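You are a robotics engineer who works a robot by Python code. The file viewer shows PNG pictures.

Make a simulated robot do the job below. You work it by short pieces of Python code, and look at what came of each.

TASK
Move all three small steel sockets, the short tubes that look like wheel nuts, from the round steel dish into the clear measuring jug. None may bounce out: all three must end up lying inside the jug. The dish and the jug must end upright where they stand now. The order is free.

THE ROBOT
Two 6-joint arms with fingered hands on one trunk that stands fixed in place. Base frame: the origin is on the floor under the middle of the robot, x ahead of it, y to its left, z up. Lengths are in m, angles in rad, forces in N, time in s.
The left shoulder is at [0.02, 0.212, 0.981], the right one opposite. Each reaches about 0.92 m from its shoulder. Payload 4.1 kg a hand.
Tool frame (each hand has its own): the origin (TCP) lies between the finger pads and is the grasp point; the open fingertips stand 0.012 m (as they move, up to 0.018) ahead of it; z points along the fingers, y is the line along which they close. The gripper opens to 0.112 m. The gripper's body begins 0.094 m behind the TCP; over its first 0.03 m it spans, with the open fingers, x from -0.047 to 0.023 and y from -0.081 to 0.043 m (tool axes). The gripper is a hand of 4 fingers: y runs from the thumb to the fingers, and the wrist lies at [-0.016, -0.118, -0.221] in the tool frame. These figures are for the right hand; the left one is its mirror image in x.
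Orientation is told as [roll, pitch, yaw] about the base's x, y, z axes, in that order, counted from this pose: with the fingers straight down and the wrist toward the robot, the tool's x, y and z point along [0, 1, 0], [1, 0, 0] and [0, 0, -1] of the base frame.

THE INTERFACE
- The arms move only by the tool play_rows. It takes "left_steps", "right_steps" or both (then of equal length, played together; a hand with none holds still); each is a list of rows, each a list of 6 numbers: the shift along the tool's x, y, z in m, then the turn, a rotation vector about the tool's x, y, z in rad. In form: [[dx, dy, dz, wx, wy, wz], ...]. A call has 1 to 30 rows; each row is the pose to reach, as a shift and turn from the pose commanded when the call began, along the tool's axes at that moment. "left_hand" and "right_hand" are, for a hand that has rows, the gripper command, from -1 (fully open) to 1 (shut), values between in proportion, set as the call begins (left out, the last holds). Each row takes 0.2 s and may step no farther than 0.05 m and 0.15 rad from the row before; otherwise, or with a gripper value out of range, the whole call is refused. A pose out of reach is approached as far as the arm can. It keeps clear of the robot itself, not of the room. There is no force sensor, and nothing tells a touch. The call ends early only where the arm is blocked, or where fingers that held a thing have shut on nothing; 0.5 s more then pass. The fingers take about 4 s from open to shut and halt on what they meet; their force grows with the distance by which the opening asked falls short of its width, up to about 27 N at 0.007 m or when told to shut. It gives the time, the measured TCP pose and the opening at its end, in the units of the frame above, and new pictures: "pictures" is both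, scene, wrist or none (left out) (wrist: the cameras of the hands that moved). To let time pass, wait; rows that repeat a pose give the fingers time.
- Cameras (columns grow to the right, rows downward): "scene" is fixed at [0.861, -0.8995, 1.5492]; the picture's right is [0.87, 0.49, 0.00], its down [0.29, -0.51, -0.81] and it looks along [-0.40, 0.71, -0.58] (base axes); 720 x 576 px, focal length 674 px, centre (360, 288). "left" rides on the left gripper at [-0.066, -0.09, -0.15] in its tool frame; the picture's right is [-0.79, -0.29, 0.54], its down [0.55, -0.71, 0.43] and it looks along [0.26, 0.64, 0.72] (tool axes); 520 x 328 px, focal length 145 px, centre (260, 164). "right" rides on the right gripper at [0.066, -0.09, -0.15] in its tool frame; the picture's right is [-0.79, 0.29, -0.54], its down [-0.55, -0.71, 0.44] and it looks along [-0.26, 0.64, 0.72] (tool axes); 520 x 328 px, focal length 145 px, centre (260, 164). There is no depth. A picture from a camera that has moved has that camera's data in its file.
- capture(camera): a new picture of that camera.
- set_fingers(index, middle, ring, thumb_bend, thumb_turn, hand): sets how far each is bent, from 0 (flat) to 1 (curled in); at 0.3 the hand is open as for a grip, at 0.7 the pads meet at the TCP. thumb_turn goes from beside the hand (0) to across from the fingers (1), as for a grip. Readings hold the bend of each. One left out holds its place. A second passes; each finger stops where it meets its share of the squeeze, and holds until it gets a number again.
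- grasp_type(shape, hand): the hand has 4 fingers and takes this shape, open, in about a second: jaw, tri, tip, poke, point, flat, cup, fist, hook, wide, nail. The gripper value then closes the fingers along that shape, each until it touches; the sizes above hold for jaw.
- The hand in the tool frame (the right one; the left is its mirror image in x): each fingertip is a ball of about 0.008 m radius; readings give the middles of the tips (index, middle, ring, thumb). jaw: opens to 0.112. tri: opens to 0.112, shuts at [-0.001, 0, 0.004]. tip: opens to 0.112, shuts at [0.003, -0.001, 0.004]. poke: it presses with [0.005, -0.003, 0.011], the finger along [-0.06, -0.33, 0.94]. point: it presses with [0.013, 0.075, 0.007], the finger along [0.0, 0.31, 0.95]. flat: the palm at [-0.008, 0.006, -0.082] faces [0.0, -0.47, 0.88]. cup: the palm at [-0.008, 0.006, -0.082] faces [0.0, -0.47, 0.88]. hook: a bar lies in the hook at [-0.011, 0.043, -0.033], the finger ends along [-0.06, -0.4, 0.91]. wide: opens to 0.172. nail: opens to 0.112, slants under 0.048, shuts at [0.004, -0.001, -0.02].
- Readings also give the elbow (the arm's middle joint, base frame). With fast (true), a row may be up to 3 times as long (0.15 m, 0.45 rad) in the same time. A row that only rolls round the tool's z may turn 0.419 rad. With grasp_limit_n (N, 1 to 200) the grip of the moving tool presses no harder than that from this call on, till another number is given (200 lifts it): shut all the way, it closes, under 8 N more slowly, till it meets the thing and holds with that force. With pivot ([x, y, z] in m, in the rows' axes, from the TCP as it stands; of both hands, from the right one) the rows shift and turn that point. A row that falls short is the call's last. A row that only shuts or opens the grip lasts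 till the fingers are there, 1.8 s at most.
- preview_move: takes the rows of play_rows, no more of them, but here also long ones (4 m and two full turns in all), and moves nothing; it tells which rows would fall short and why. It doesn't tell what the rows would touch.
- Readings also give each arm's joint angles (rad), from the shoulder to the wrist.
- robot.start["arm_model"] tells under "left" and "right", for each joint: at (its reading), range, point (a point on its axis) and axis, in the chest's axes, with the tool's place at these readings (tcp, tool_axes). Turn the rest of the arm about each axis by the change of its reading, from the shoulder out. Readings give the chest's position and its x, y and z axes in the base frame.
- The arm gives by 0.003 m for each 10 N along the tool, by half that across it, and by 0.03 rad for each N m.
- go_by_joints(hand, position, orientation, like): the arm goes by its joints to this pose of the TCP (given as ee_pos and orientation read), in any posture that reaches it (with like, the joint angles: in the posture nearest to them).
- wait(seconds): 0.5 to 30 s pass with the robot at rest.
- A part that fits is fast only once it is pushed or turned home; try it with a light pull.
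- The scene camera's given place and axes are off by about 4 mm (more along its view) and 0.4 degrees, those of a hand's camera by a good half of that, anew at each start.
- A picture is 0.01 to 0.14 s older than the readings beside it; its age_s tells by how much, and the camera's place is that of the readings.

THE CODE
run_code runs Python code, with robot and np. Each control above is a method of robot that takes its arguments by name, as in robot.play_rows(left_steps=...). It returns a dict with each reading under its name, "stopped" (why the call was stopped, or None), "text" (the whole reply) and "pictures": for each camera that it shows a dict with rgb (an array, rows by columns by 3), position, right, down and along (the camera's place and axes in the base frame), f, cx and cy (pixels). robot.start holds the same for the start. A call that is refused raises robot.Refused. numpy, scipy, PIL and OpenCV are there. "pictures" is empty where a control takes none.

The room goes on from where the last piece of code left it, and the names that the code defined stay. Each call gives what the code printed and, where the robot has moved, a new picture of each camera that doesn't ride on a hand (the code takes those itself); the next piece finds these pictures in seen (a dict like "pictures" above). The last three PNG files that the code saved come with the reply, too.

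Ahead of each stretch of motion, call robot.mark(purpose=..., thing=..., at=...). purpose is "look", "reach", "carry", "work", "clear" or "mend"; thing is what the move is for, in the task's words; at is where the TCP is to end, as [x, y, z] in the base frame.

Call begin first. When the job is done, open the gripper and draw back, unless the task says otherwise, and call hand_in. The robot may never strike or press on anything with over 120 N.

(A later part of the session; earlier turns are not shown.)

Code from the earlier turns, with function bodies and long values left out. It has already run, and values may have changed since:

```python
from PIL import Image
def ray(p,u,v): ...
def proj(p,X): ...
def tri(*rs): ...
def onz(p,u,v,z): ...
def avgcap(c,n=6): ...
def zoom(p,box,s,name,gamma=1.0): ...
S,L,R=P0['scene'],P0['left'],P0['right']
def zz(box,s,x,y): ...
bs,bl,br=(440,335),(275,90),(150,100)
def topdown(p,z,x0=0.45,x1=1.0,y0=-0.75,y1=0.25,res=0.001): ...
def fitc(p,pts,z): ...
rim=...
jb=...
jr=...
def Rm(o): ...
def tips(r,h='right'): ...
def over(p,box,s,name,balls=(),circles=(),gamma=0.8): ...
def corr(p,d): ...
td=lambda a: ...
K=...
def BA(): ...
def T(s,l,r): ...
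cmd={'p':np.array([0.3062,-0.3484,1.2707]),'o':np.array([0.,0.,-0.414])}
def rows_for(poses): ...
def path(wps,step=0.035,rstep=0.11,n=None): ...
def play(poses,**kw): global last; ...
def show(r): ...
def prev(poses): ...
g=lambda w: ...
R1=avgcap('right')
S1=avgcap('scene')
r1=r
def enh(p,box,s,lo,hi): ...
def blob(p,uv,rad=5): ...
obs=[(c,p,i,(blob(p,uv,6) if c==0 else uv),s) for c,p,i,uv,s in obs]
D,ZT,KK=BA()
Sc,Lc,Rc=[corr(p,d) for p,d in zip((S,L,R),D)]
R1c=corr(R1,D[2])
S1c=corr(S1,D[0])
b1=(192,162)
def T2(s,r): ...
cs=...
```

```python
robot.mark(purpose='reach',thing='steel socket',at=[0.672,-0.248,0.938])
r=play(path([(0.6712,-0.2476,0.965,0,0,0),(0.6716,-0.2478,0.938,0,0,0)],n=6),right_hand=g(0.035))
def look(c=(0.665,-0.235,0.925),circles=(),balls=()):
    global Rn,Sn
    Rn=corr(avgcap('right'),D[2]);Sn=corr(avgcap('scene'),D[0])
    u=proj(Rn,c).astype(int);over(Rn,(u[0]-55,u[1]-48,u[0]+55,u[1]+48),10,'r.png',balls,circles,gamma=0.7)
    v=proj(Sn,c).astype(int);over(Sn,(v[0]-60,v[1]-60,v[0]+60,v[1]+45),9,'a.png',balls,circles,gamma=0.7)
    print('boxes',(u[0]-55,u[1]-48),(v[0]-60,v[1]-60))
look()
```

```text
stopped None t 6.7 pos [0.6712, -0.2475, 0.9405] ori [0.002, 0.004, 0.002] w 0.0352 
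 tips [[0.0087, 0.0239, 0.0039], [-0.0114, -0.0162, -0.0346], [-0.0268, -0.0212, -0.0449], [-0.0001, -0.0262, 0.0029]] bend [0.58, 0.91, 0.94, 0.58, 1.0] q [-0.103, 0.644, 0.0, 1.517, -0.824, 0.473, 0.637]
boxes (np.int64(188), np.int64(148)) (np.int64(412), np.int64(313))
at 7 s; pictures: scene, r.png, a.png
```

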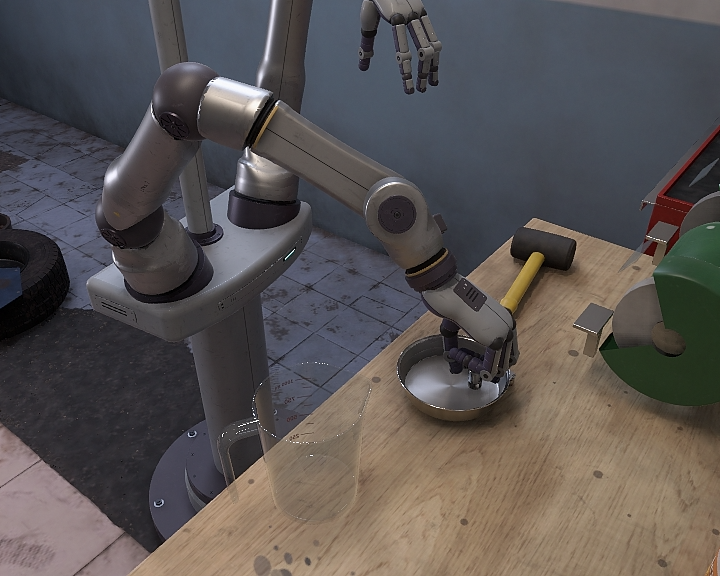

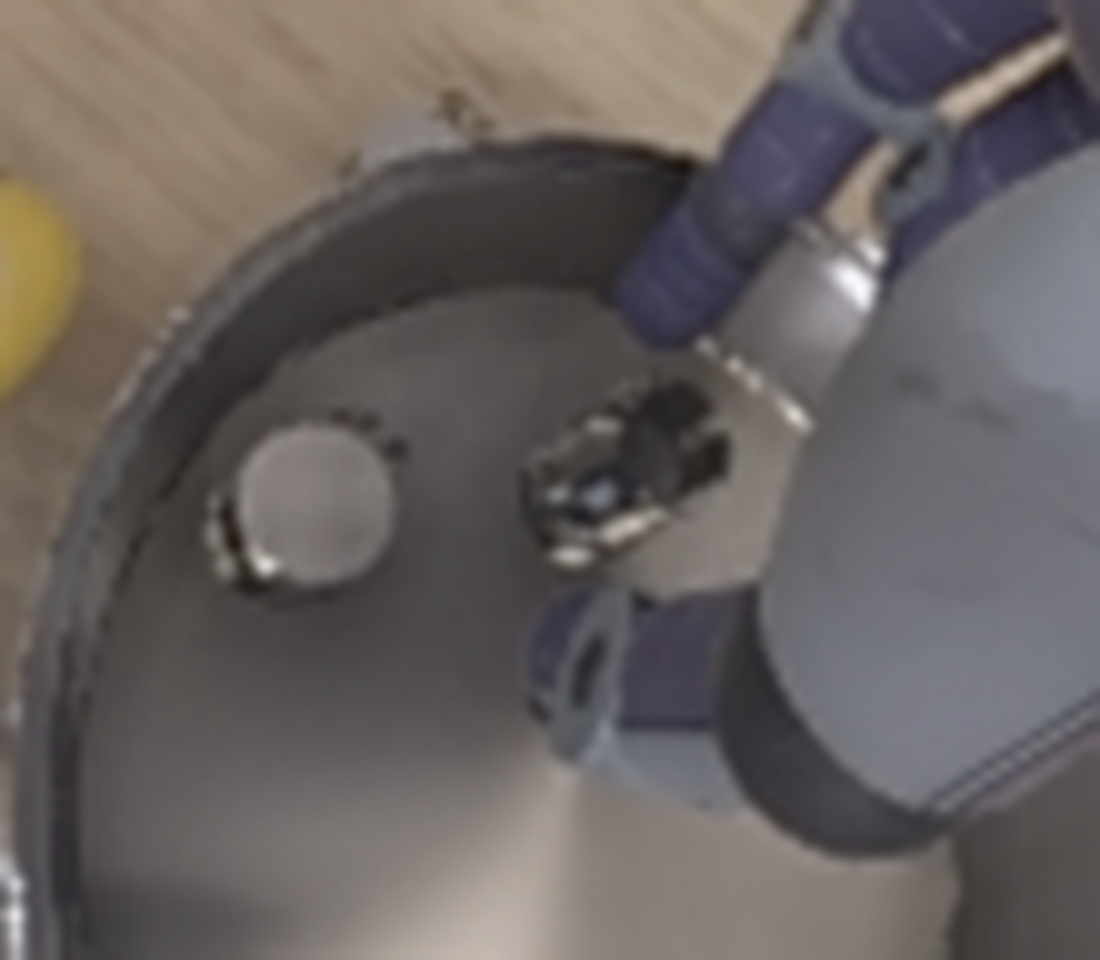

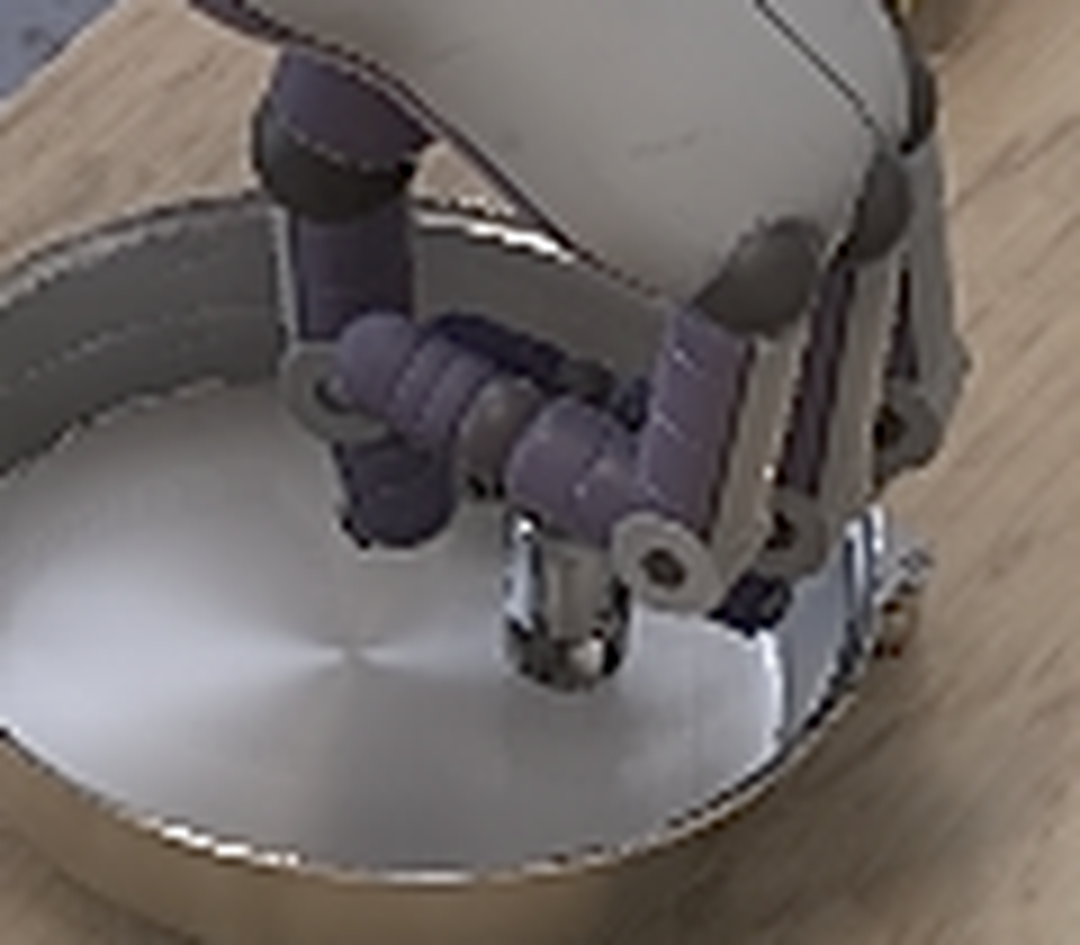

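```python
R2c=Rn;S2c=Sn;r2=last;b2=(188,148)
for n,a,b in [('flat speck',(385,655),(395,450)),('flat speck2',(340,615),(355,420)),('flat disc',(280,725),(315,503)),('out1',(495,155),(452,100)),('out2',(540,190),(480,122)),('tall1',(780,585),(680,405)),('tall2',(815,660),(710,455))]:
    X,e=tri(ray(R1c,*zz(b1,16,*a)),ray(R2c,*zz(b2,10,*b)));print(n,np.round(X,4),np.round(e,4))
print('ring PIP',[np.round(onz(S2c,*zz((412,313),9,663,567),z),4) for z in (0.965,0.97,0.975)])
print('mid PIP',tri(ray(S2c,*zz((412,313),9,778,525)),ray(R2c,*zz(b2,10,905,168))))
enh(R2c,(200,150,270,215),14,30,170).save('r.png')
over(R2c,(188,148,298,244),10,'l.png',[(t,0.008) for t in tips(r2)[[0,3]]],cs,gamma=0.7)
```

```text
flat speck [ 0.6613 -0.216   0.9177] [0.0005 0.0005]
flat speck2 [ 0.6646 -0.2107  0.9125] [0.0008 0.0008]
flat disc [ 0.6538 -0.2117  0.9083] [0.0005 0.0005]
out1 [ 0.7196 -0.2004  0.911 ] [0.0008 0.0008]
out2 [ 0.7183 -0.2063  0.912 ] [0.0013 0.0013]
tall1 [ 0.6844 -0.2477  0.9269] [0.0006 0.0006]
tall2 [ 0.6773 -0.2527  0.9313] [0.0007 0.0007]
ring PIP [array([ 0.6936, -0.2742,  0.965 ]), array([ 0.695 , -0.2796,  0.97  ]), array([ 0.6965, -0.2849,  0.975 ])]
mid PIP (array([ 0.70707852, -0.25251248,  0.96404682]), [0.004407957387150152, 0.004407957387150341])
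at 7 s; pictures: r.png, l.png
```

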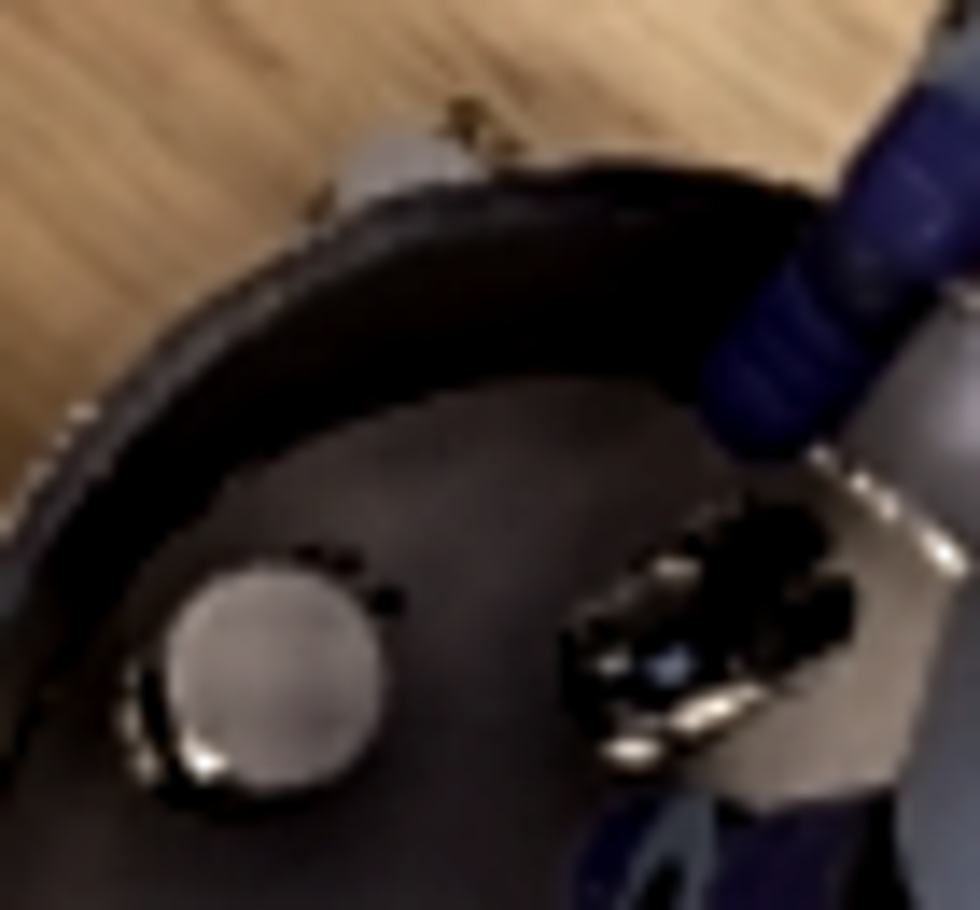

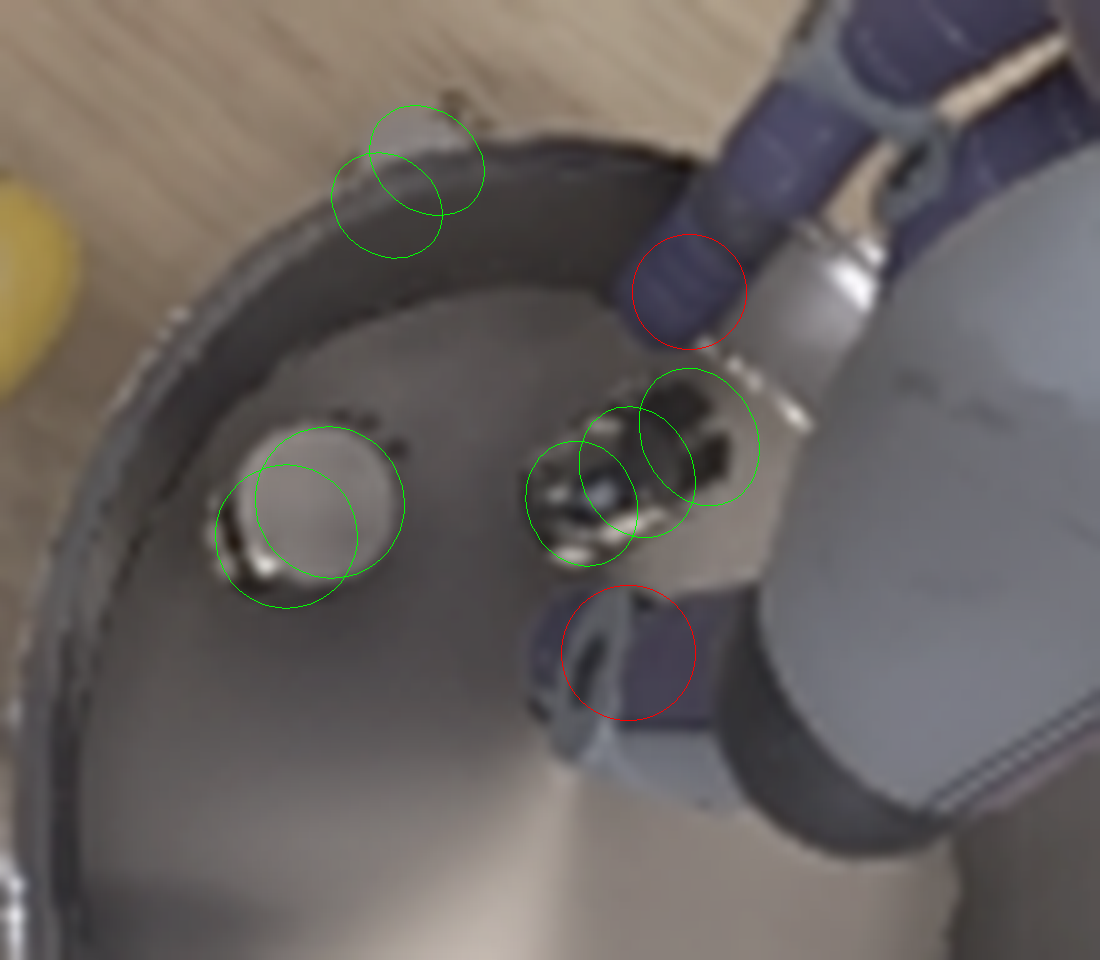

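```python
robot.mark(purpose='reach',thing='steel socket',at=[0.672,-0.248,0.937])
q=(0.6722,-0.2486,0.935,0,0,0)
r=play([q,q],right_hand=1,grasp_limit_n=8)
print(r['text'])
look()
```

```text
stopped None t 7.6 pos [0.6713, -0.2498, 0.9358] ori [0.002, 0.004, 0.002] w 0.021 
 tips [[0.0082, 0.0185, 0.0045], [-0.0114, -0.0162, -0.0346], [-0.0268, -0.0212, -0.0449], [-0.0001, -0.0174, 0.0041]] bend [0.62, 0.91, 0.94, 0.64, 1.0] q [-0.096, 0.649, 0.0, 1.52, -0.831, 0.464, 0.642]
clock: 7.6
left_ee_pos: [0.3923, 0.0254, 1.2155]
left_orientation: [-0.003, -0.003, -0.415]
left_width: 0.1117
left_shape: jaw
left_bend: [0.3, 0.3, 0.3, 0.3, 0.97]
left_fingertips: [[-0.0116, 0.0632, 0.0033], [0.0119, 0.0646, 0.0043], [0.0342, 0.0649, -0.0003], [-0.0001, -0.0638, 0.0022]]
left_joint angles: [-0.929, 0.148, 0.0, 1.583, -0.543, 1.131, 0.572]
left_elbow: [0.0752, 0.2666, 1.344]
right_ee_pos: [0.6713, -0.2498, 0.9358]
right_orientation: [0.002, 0.004, 0.002]
right_width: 0.021
right_shape: tip
right_bend: [0.62, 0.91, 0.94, 0.64, 1.0]
right_fingertips: [[0.0082, 0.0185, 0.0045], [-0.0114, -0.0162, -0.0346], [-0.0268, -0.0212, -0.0449], [-0.0001, -0.0174, 0.0041]]
right_joint angles: [-0.096, 0.649, 0.0, 1.52, -0.831, 0.464, 0.642]
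right_elbow: [0.2746, -0.2834, 1.2472]
right joints allow a turn about the tool's z of: [1.571, 0.0]
chest position: [-0.0002, 0.0012, 0.98]
chest axes: [[1.0, 0.0, 0.0], [0.0, 1.0, 0.0], [0.0, 0.0, 1.0]]
boxes (np.int64(188), np.int64(146)) (np.int64(412), np.int64(313))
at 8 s; pictures: scene, r.png, a.png
```

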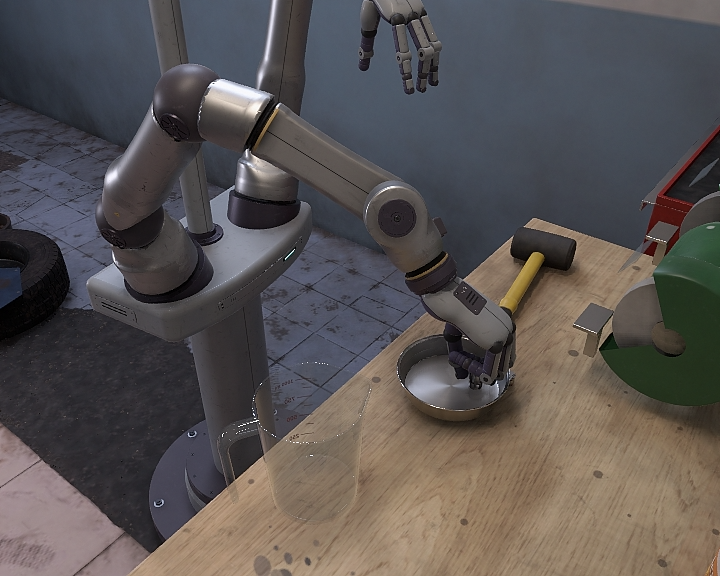

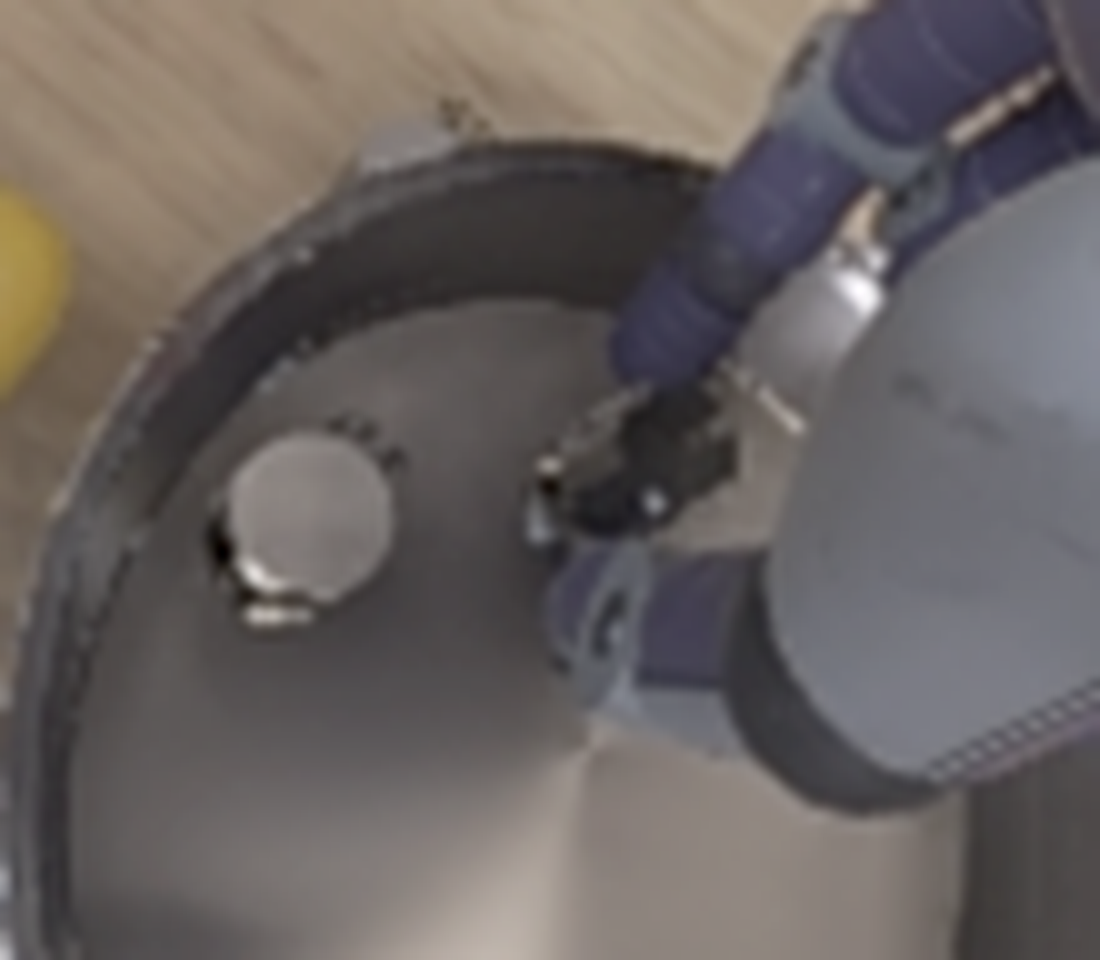

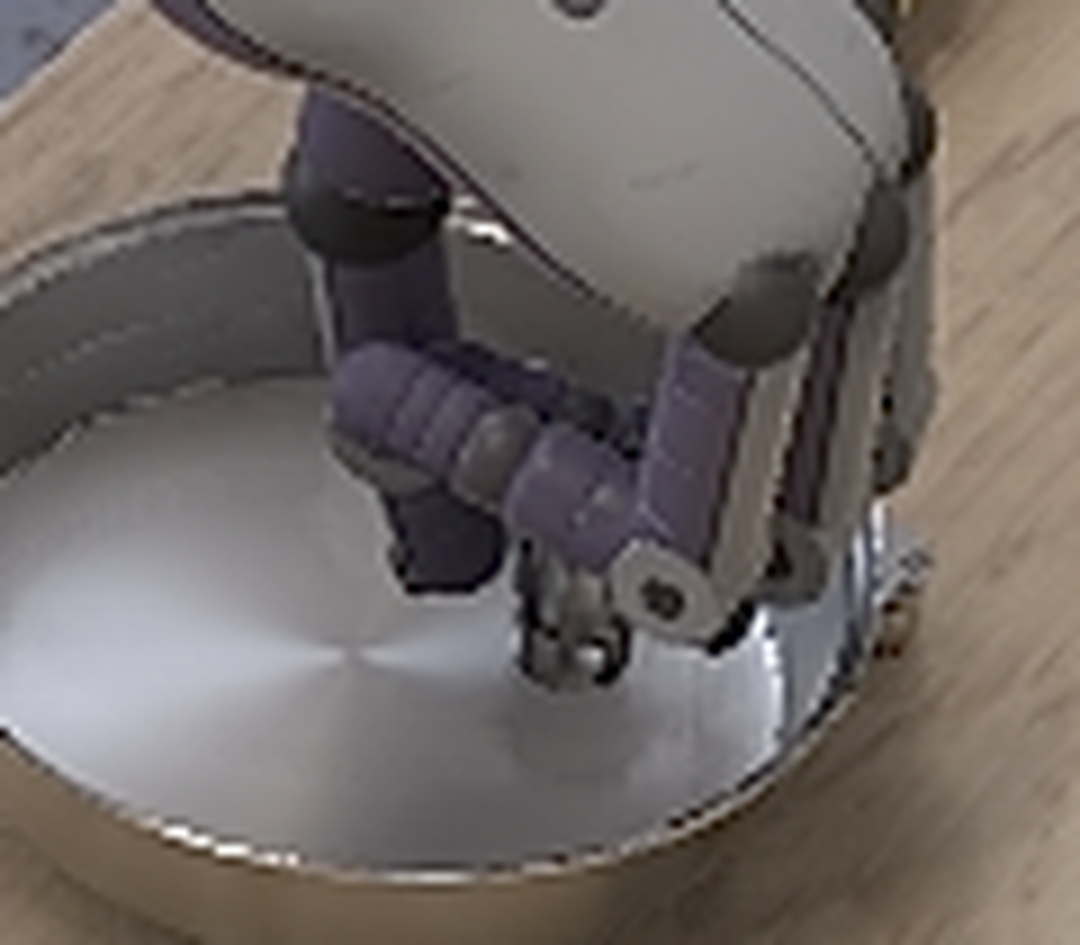

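```python
robot.mark(purpose='carry',thing='steel socket',at=[0.655,-0.29,1.07])
ps=path([(0.6722,-0.2486,0.975,0,0,0),(0.655,-0.29,1.07,0,0,-0.08)],step=0.022)
print(np.round(ps,3))
r=play(ps)
look()
v=proj(Sn,r['right_ee_pos']).astype(int);over(Sn,(v[0]-50,v[1]-50,v[0]+50,v[1]+45),10,'l.png',gamma=0.7)
zoom(Rn,(140,110,320,290),6,'r.png',0.7)
```

```text
[[ 0.672 -0.249  0.944  0.     0.     0.   ]
 [ 0.672 -0.249  0.957  0.     0.     0.   ]
 [ 0.672 -0.249  0.973  0.     0.     0.   ]
 [ 0.672 -0.25   0.989  0.     0.    -0.002]
 [ 0.67  -0.253  1.006  0.     0.    -0.009]
 [ 0.668 -0.26   1.022  0.     0.    -0.021]
 [ 0.664 -0.267  1.038  0.     0.    -0.036]
 [ 0.661 -0.276  1.051  0.     0.    -0.053]
 [ 0.658 -0.284  1.062  0.     0.    -0.068]
 [ 0.655 -0.29   1.07   0.     0.    -0.08 ]]
stopped None t 10.1 pos [0.6545, -0.2923, 1.0703] ori [0.004, 0.0, -0.08] w 0.02 
 tips [[0.0078, 0.0173, 0.0042], [-0.0105, -0.0202, -0.0538], [-0.0268, -0.0246, -0.0628], [-0.0015, -0.0153, 0.0032]] bend [0.64, 1.0, 1.0, 0.65, 1.0] q [-0.15, 0.552, 0.0, 1.178, -0.562, 0.859, 0.365]
boxes (np.int64(141), np.int64(150)) (np.int64(412), np.int64(313))
at 10 s; pictures: scene, a.png, l.png, r.png
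```

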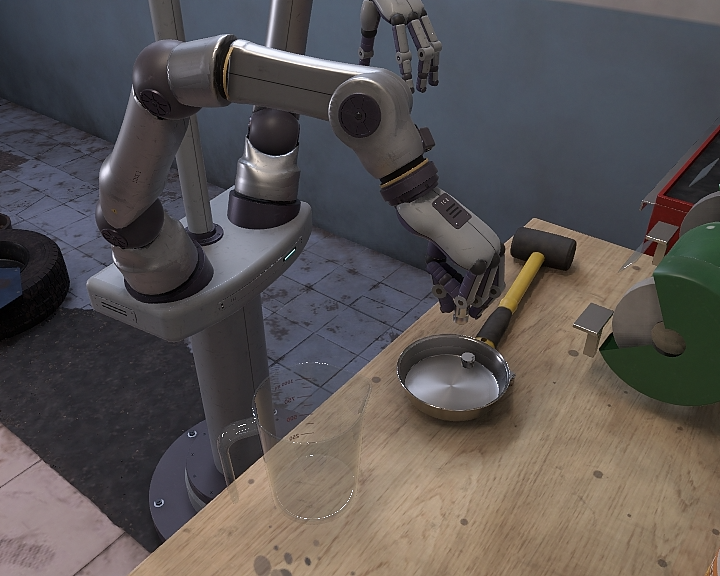

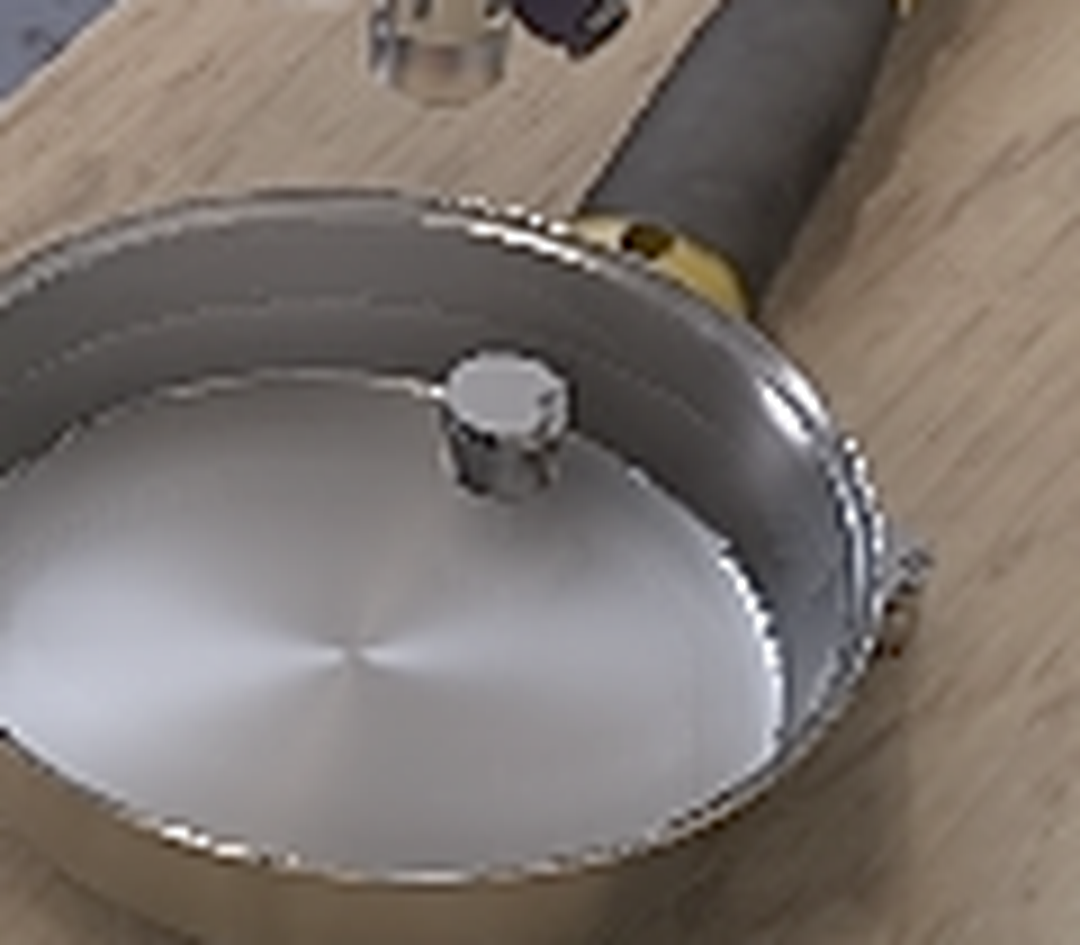

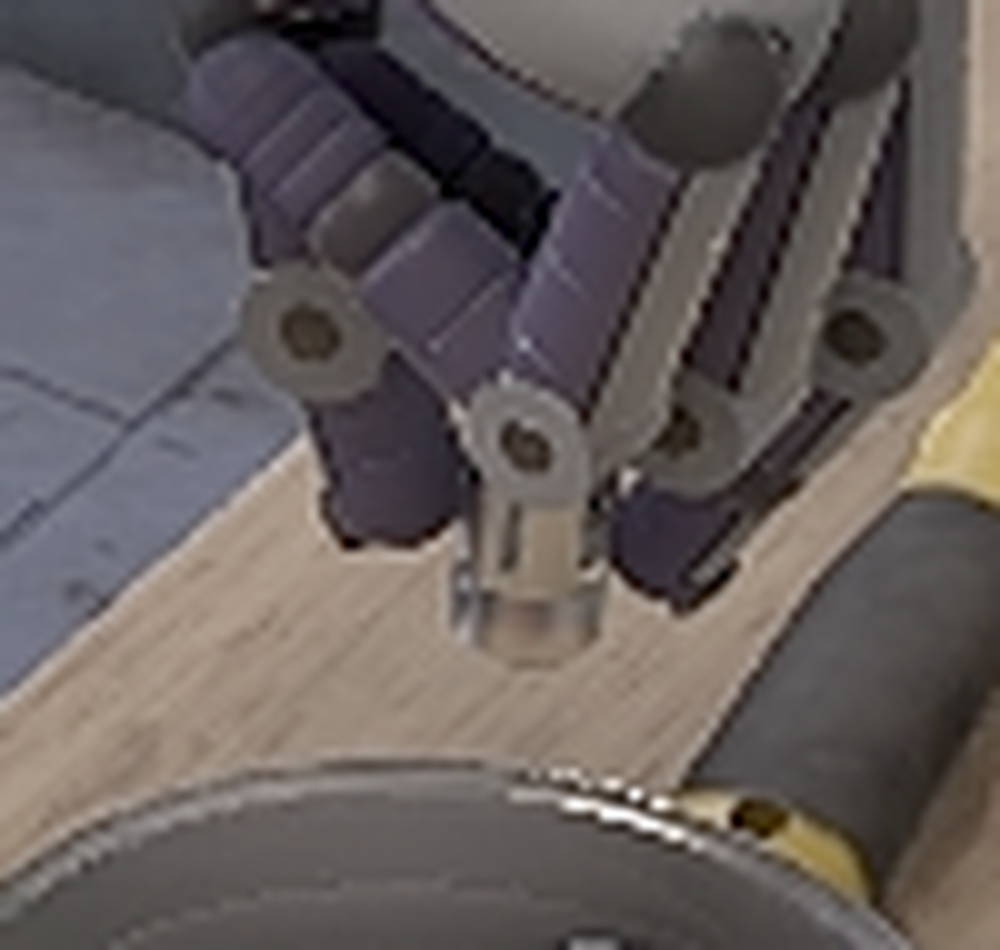

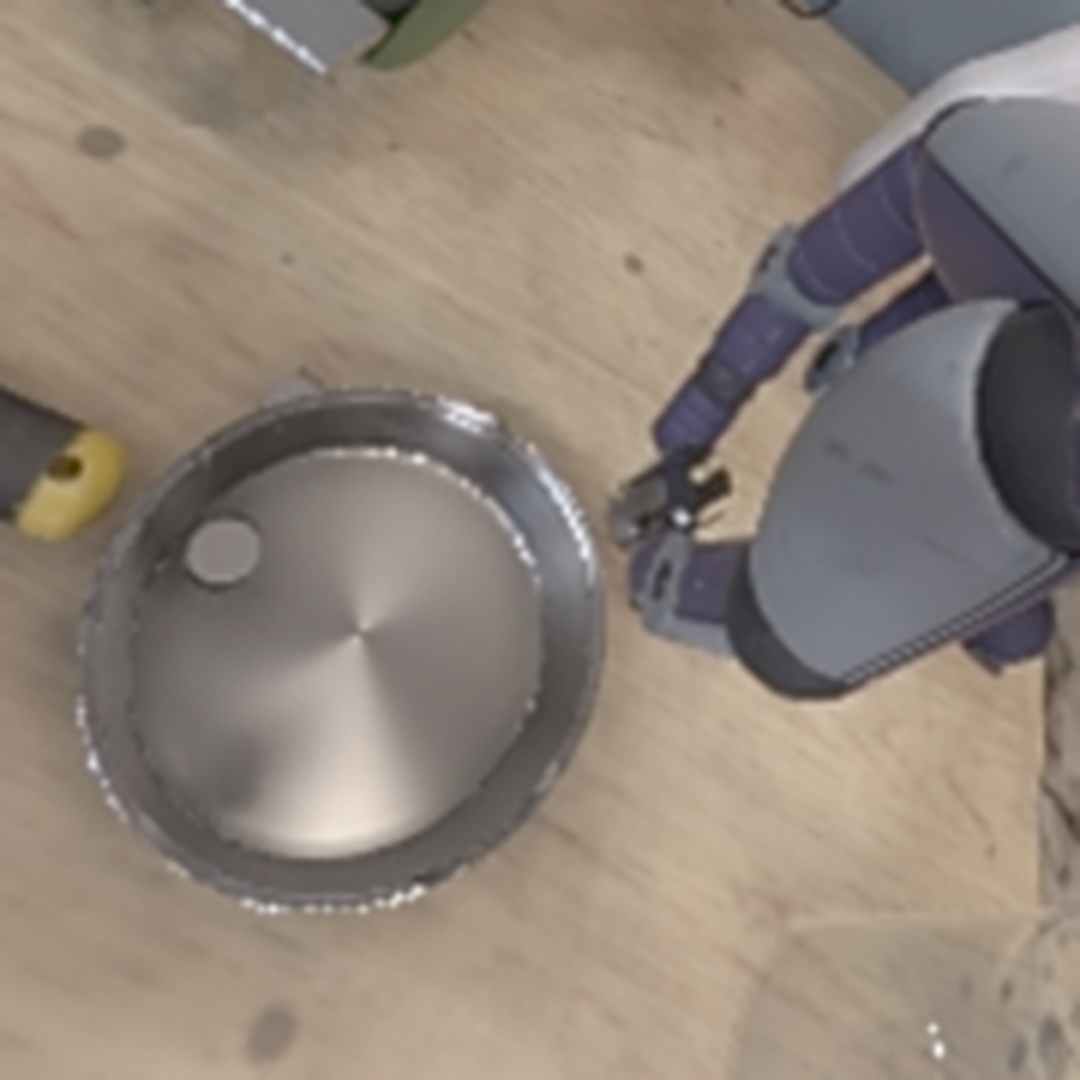

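```python
R3c=Rn;S3c=Sn;r3=last
def toolpt(p,r,uv,x):
    Rr=Rm(r['right_orientation']);o,d=ray(p,*uv);o=Rr.T@(o-np.array(r['right_ee_pos']));d=Rr.T@d
    return np.round(o+d*(x-o[0])/d[0],4)
b=(v[0]-50,v[1]-50)
for n,uv,x in [('idxPIP',(855,333),0.001),('midPIP',(678,432),-0.02),('ringPIP',(527,447),-0.040),('thIP',(310,333),-0.009),('ringMCP',(708,95),-0.034),('sock bottom',(527,620),0.003)]: print('shut',n,toolpt(S3c,r3,zz(b,10,*uv),x))
for n,uv,x in [('idxPIP',(890,425),0.001),('ringPIP',(663,567),-0.040),('thIP',(330,392),-0.009),('thMCP',(332,150),0.0),('ringMCP',(760,275),-0.034)]: print('w35',n,toolpt(S2c,r2,zz((412,313),9,*uv),x))
X,e=tri(ray(S2c,*zz((412,313),9,332,150)),ray(R2c,*zz(b2,10,860,710)));print(Rm(r2['right_orientation']).T@(X-r2['right_ee_pos']),e)
over(S3c,(200,340,400,540),5,'a.png',circles=[((0.567,-0.484,1.044),0.0588),((0.567,-0.484,0.9035),0.046)])
over(R3c,(0,0,520,328),2,'r.png',circles=[((0.567,-0.484,1.044),0.0588),((0.567,-0.484,0.9),0.048)]+cs[3:])
Ln=corr(avgcap('left'),D[1]);over(Ln,(250,10,420,150),7,'l.png',circles=[((0.567,-0.484,1.044),0.0588),((0.567,-0.484,0.9),0.048)])
```

```text
shut idxPIP [ 0.001   0.0395 -0.0404]
shut midPIP [-0.02    0.0285 -0.0351]
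shut ringPIP [-0.04    0.0194 -0.0418]
shut thIP [-0.009  -0.0228 -0.0213]
shut ringMCP [-0.034   0.0329 -0.0899]
shut sock bottom [0.003  0.003  0.0181]
w35 idxPIP [ 0.001   0.044  -0.0392]
w35 ringPIP [-0.04    0.0257 -0.0372]
w35 thIP [-0.009  -0.0356 -0.0185]
w35 thMCP [ 0.     -0.0423 -0.0554]
w35 ringMCP [-0.034   0.0312 -0.0879]
[ 0.00302645 -0.04389396 -0.05255832] [0.0005008160566766254, 0.0005008160566764504]
at 10 s; pictures: a.png, r.png, l.png
```

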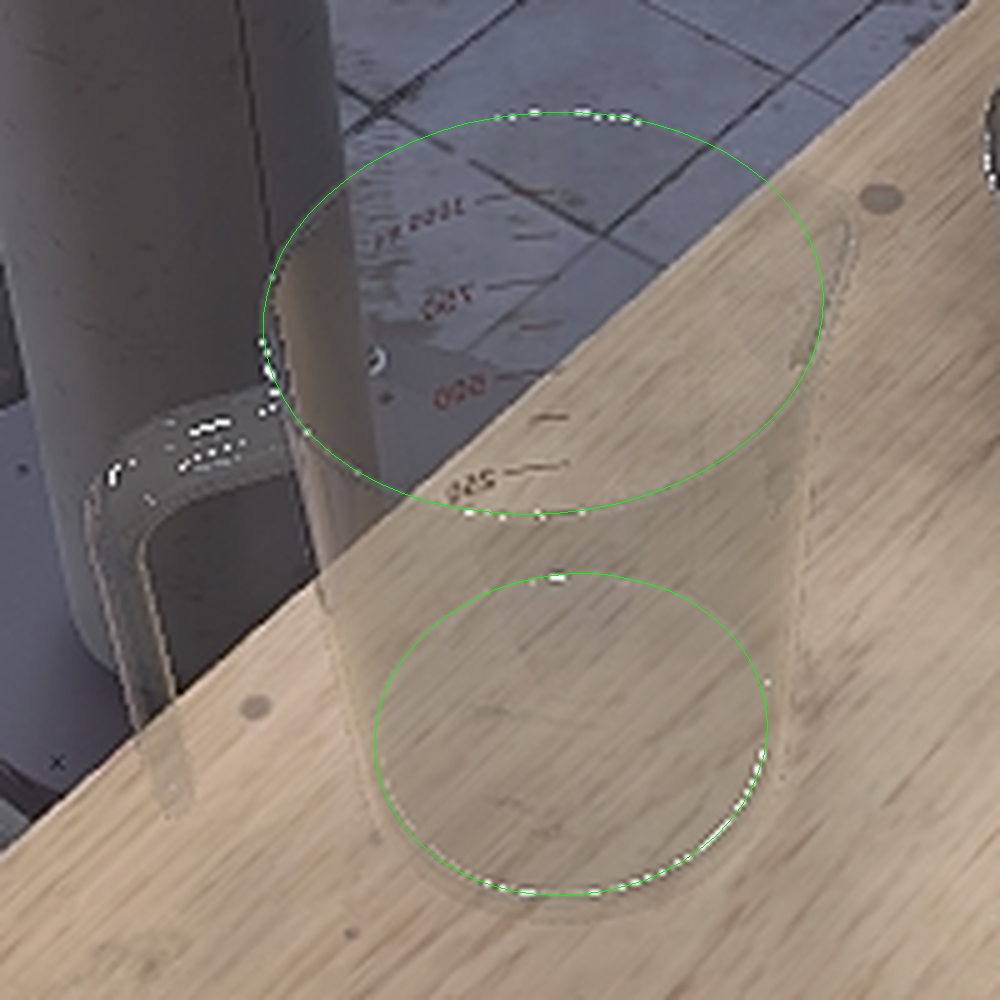

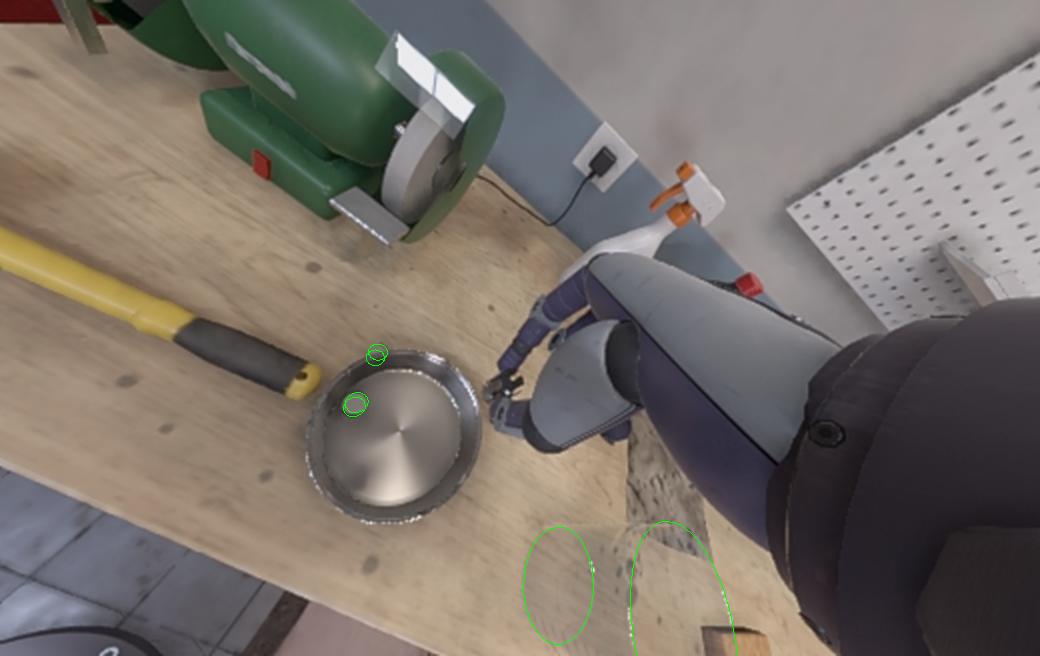

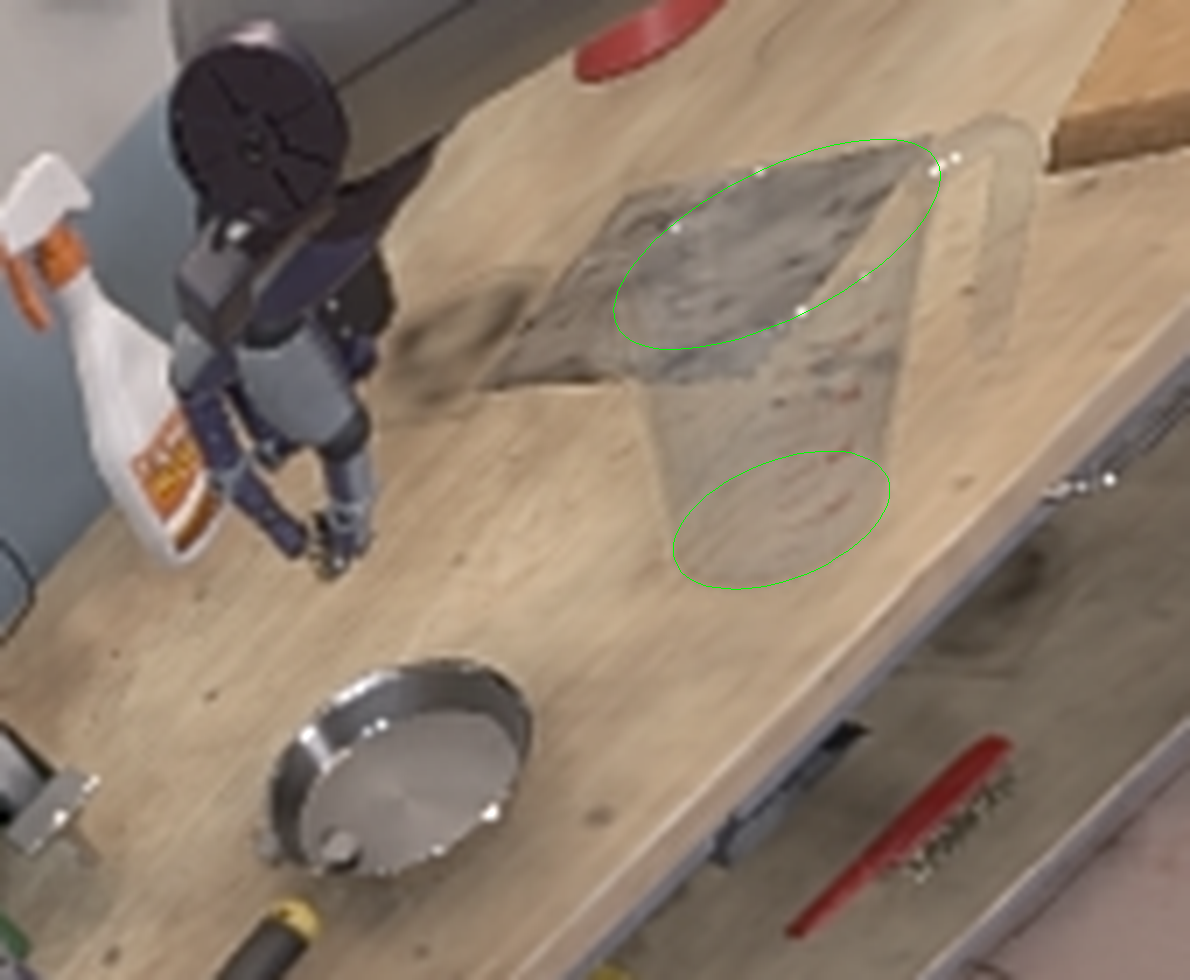

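```python
JUG=(0.567,-0.482,1.016)
robot.mark(purpose='carry',thing='steel socket',at=list(JUG))
ps=path([(0.615,-0.39,1.10,0,0,-0.17),(0.570,-0.474,1.085,0,0,-0.25),(0.567,-0.482,1.05,0,0,-0.25),(*JUG,0,0,-0.25)],step=0.026)
print(np.round(ps,3))
r=play(ps)
def lookjug():
    global Rn,Sn
    Rn=corr(avgcap('right'),D[2]);Sn=corr(avgcap('scene'),D[0])
    over(Sn,(200,320,400,540),5,'a.png',circles=[((0.567,-0.484,1.044),0.0588)])
    zoom(Rn,(130,100,350,320),5,'r.png',0.8)
lookjug()
```

```text
[[ 0.652 -0.3    1.075  0.     0.    -0.089]
 [ 0.647 -0.313  1.081  0.     0.    -0.1  ]
 [ 0.641 -0.328  1.088  0.     0.    -0.114]
 [ 0.634 -0.345  1.093  0.     0.    -0.129]
 [ 0.627 -0.364  1.098  0.     0.    -0.146]
 [ 0.618 -0.384  1.1    0.     0.    -0.164]
 [ 0.608 -0.405  1.1    0.     0.    -0.185]
 [ 0.594 -0.429  1.097  0.     0.    -0.21 ]
 [ 0.582 -0.452  1.094  0.     0.    -0.233]
 [ 0.573 -0.468  1.089  0.     0.    -0.247]
 [ 0.569 -0.477  1.08   0.     0.    -0.25 ]
 [ 0.567 -0.481  1.059  0.     0.    -0.25 ]
 [ 0.567 -0.482  1.041  0.     0.    -0.25 ]
 [ 0.567 -0.482  1.027  0.     0.    -0.25 ]
 [ 0.567 -0.482  1.016  0.     0.    -0.25 ]]
stopped stopped in row 6 (right hand): the held thing left the tool; the commanded pose is now the measured one t 11.5 pos [0.6284, -0.3633, 1.0974] ori [0.001, -0.003, -0.146] w 0.0 
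 tips [[0.0068, 0.0101, 0.005], [-0.0109, -0.0161, -0.0362], [-0.0265, -0.0205, -0.045], [0.0026, -0.0085, 0.0037]] bend [0.69, 0.92, 0.94, 0.7, 1.0] q [-0.058, 0.469, 0.0, 1.152, -0.511, 0.913, 0.274]
at 12 s; pictures: scene, a.png, r.png
```

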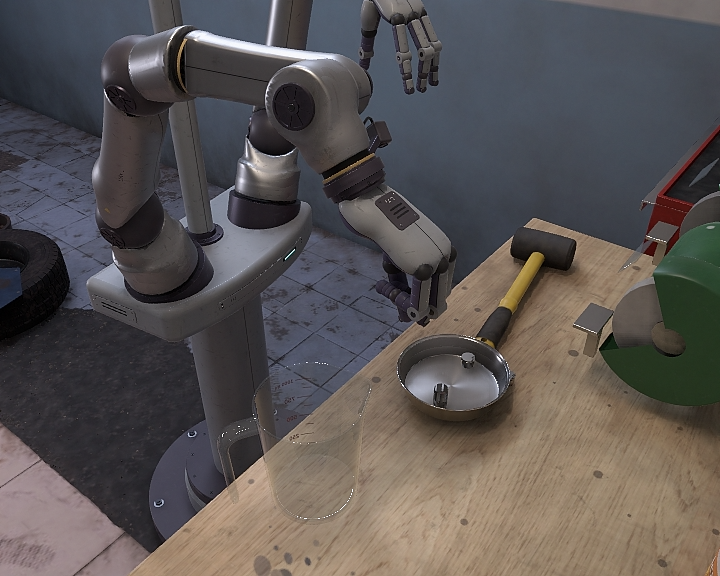

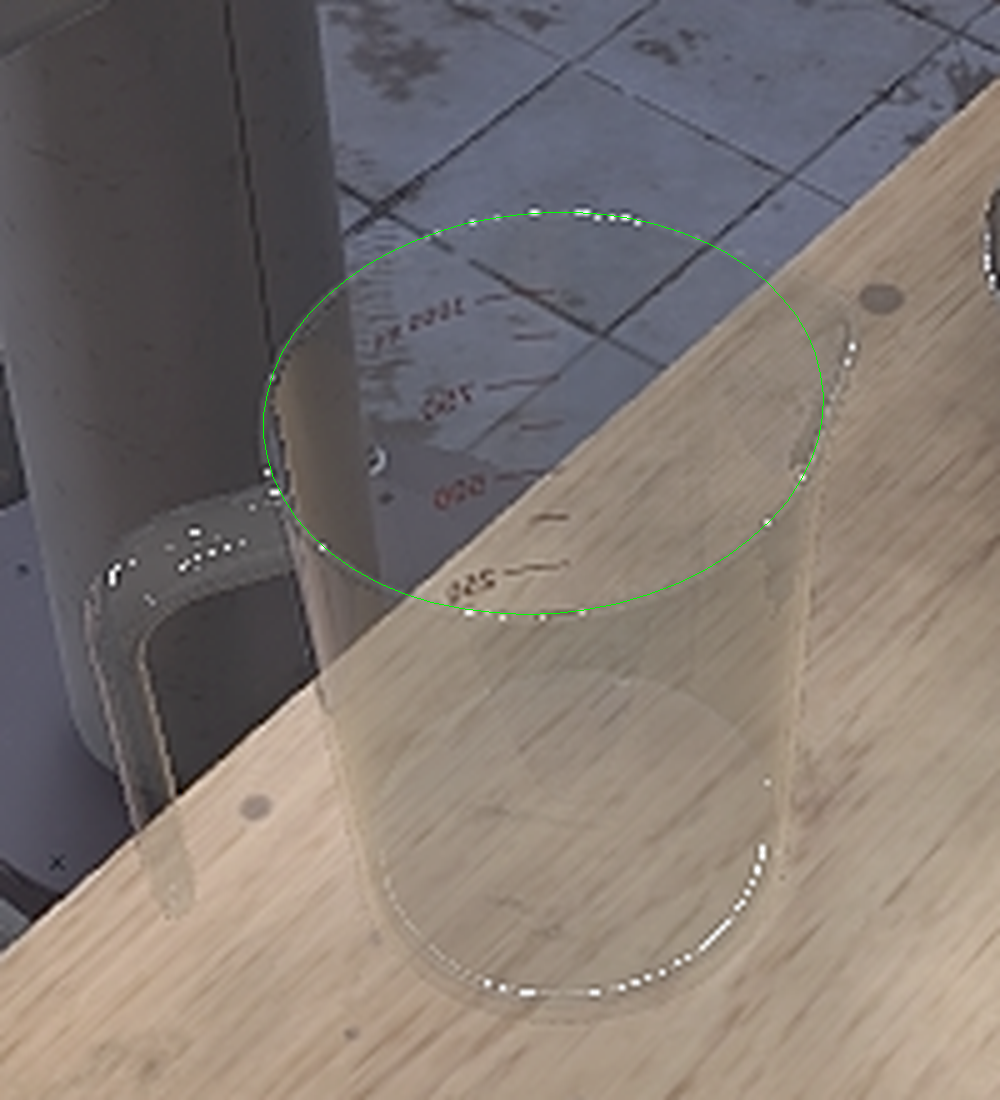

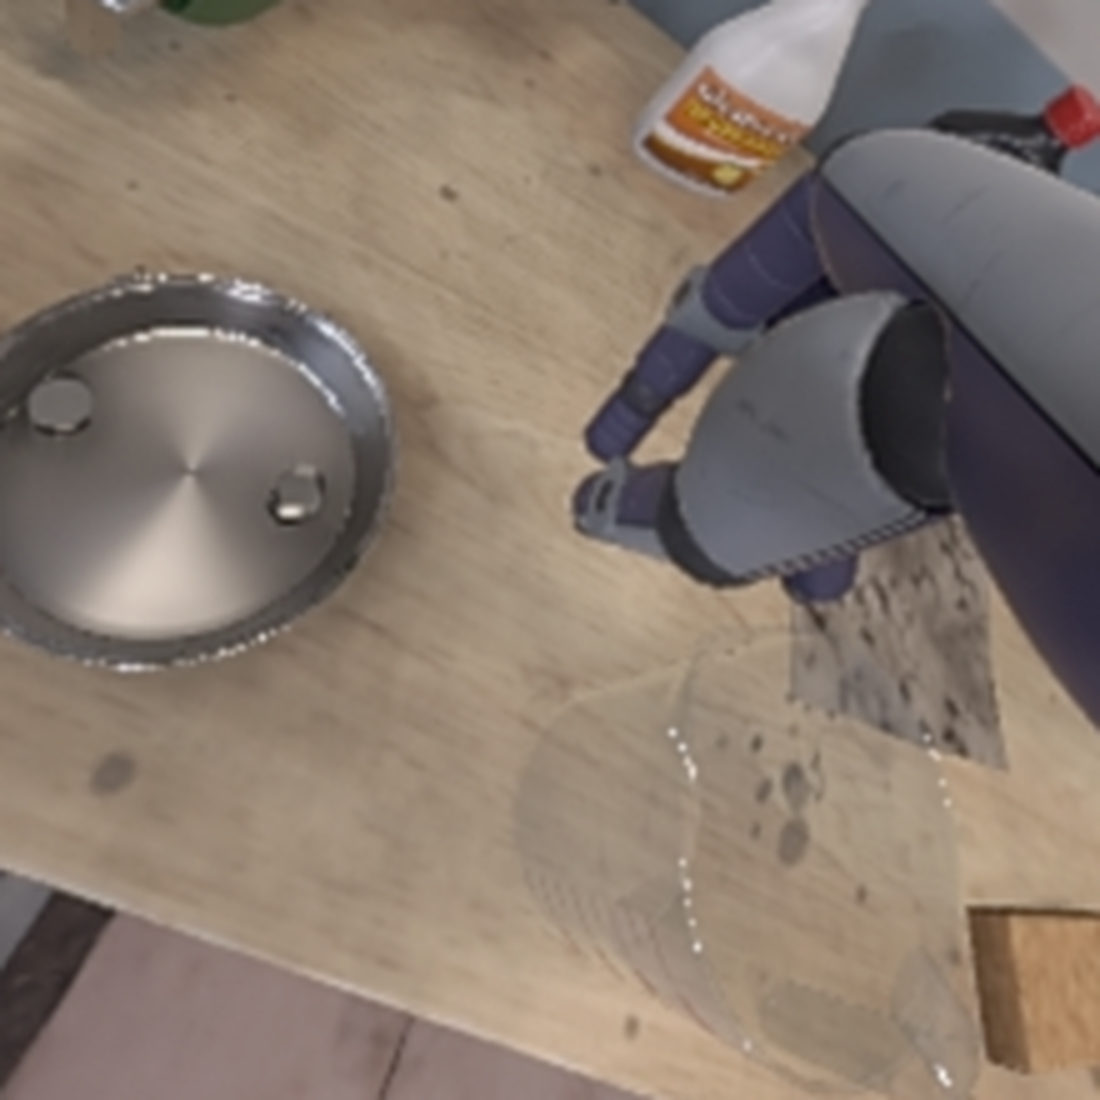

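```python
r4=last
cmd['p']=np.array(r4['right_ee_pos']);cmd['o']=np.array(r4['right_orientation'])
look((0.645,-0.27,0.92));R4c=Rn;S4c=Sn
Ln=corr(avgcap('left'),D[1]);L4c=Ln;zoom(Ln,(275,90,345,150),16,'l.png',0.8)
```

```text
boxes (np.int64(119), np.int64(146)) (np.int64(388), np.int64(326))
at 12 s; pictures: r.png, a.png, l.png
```

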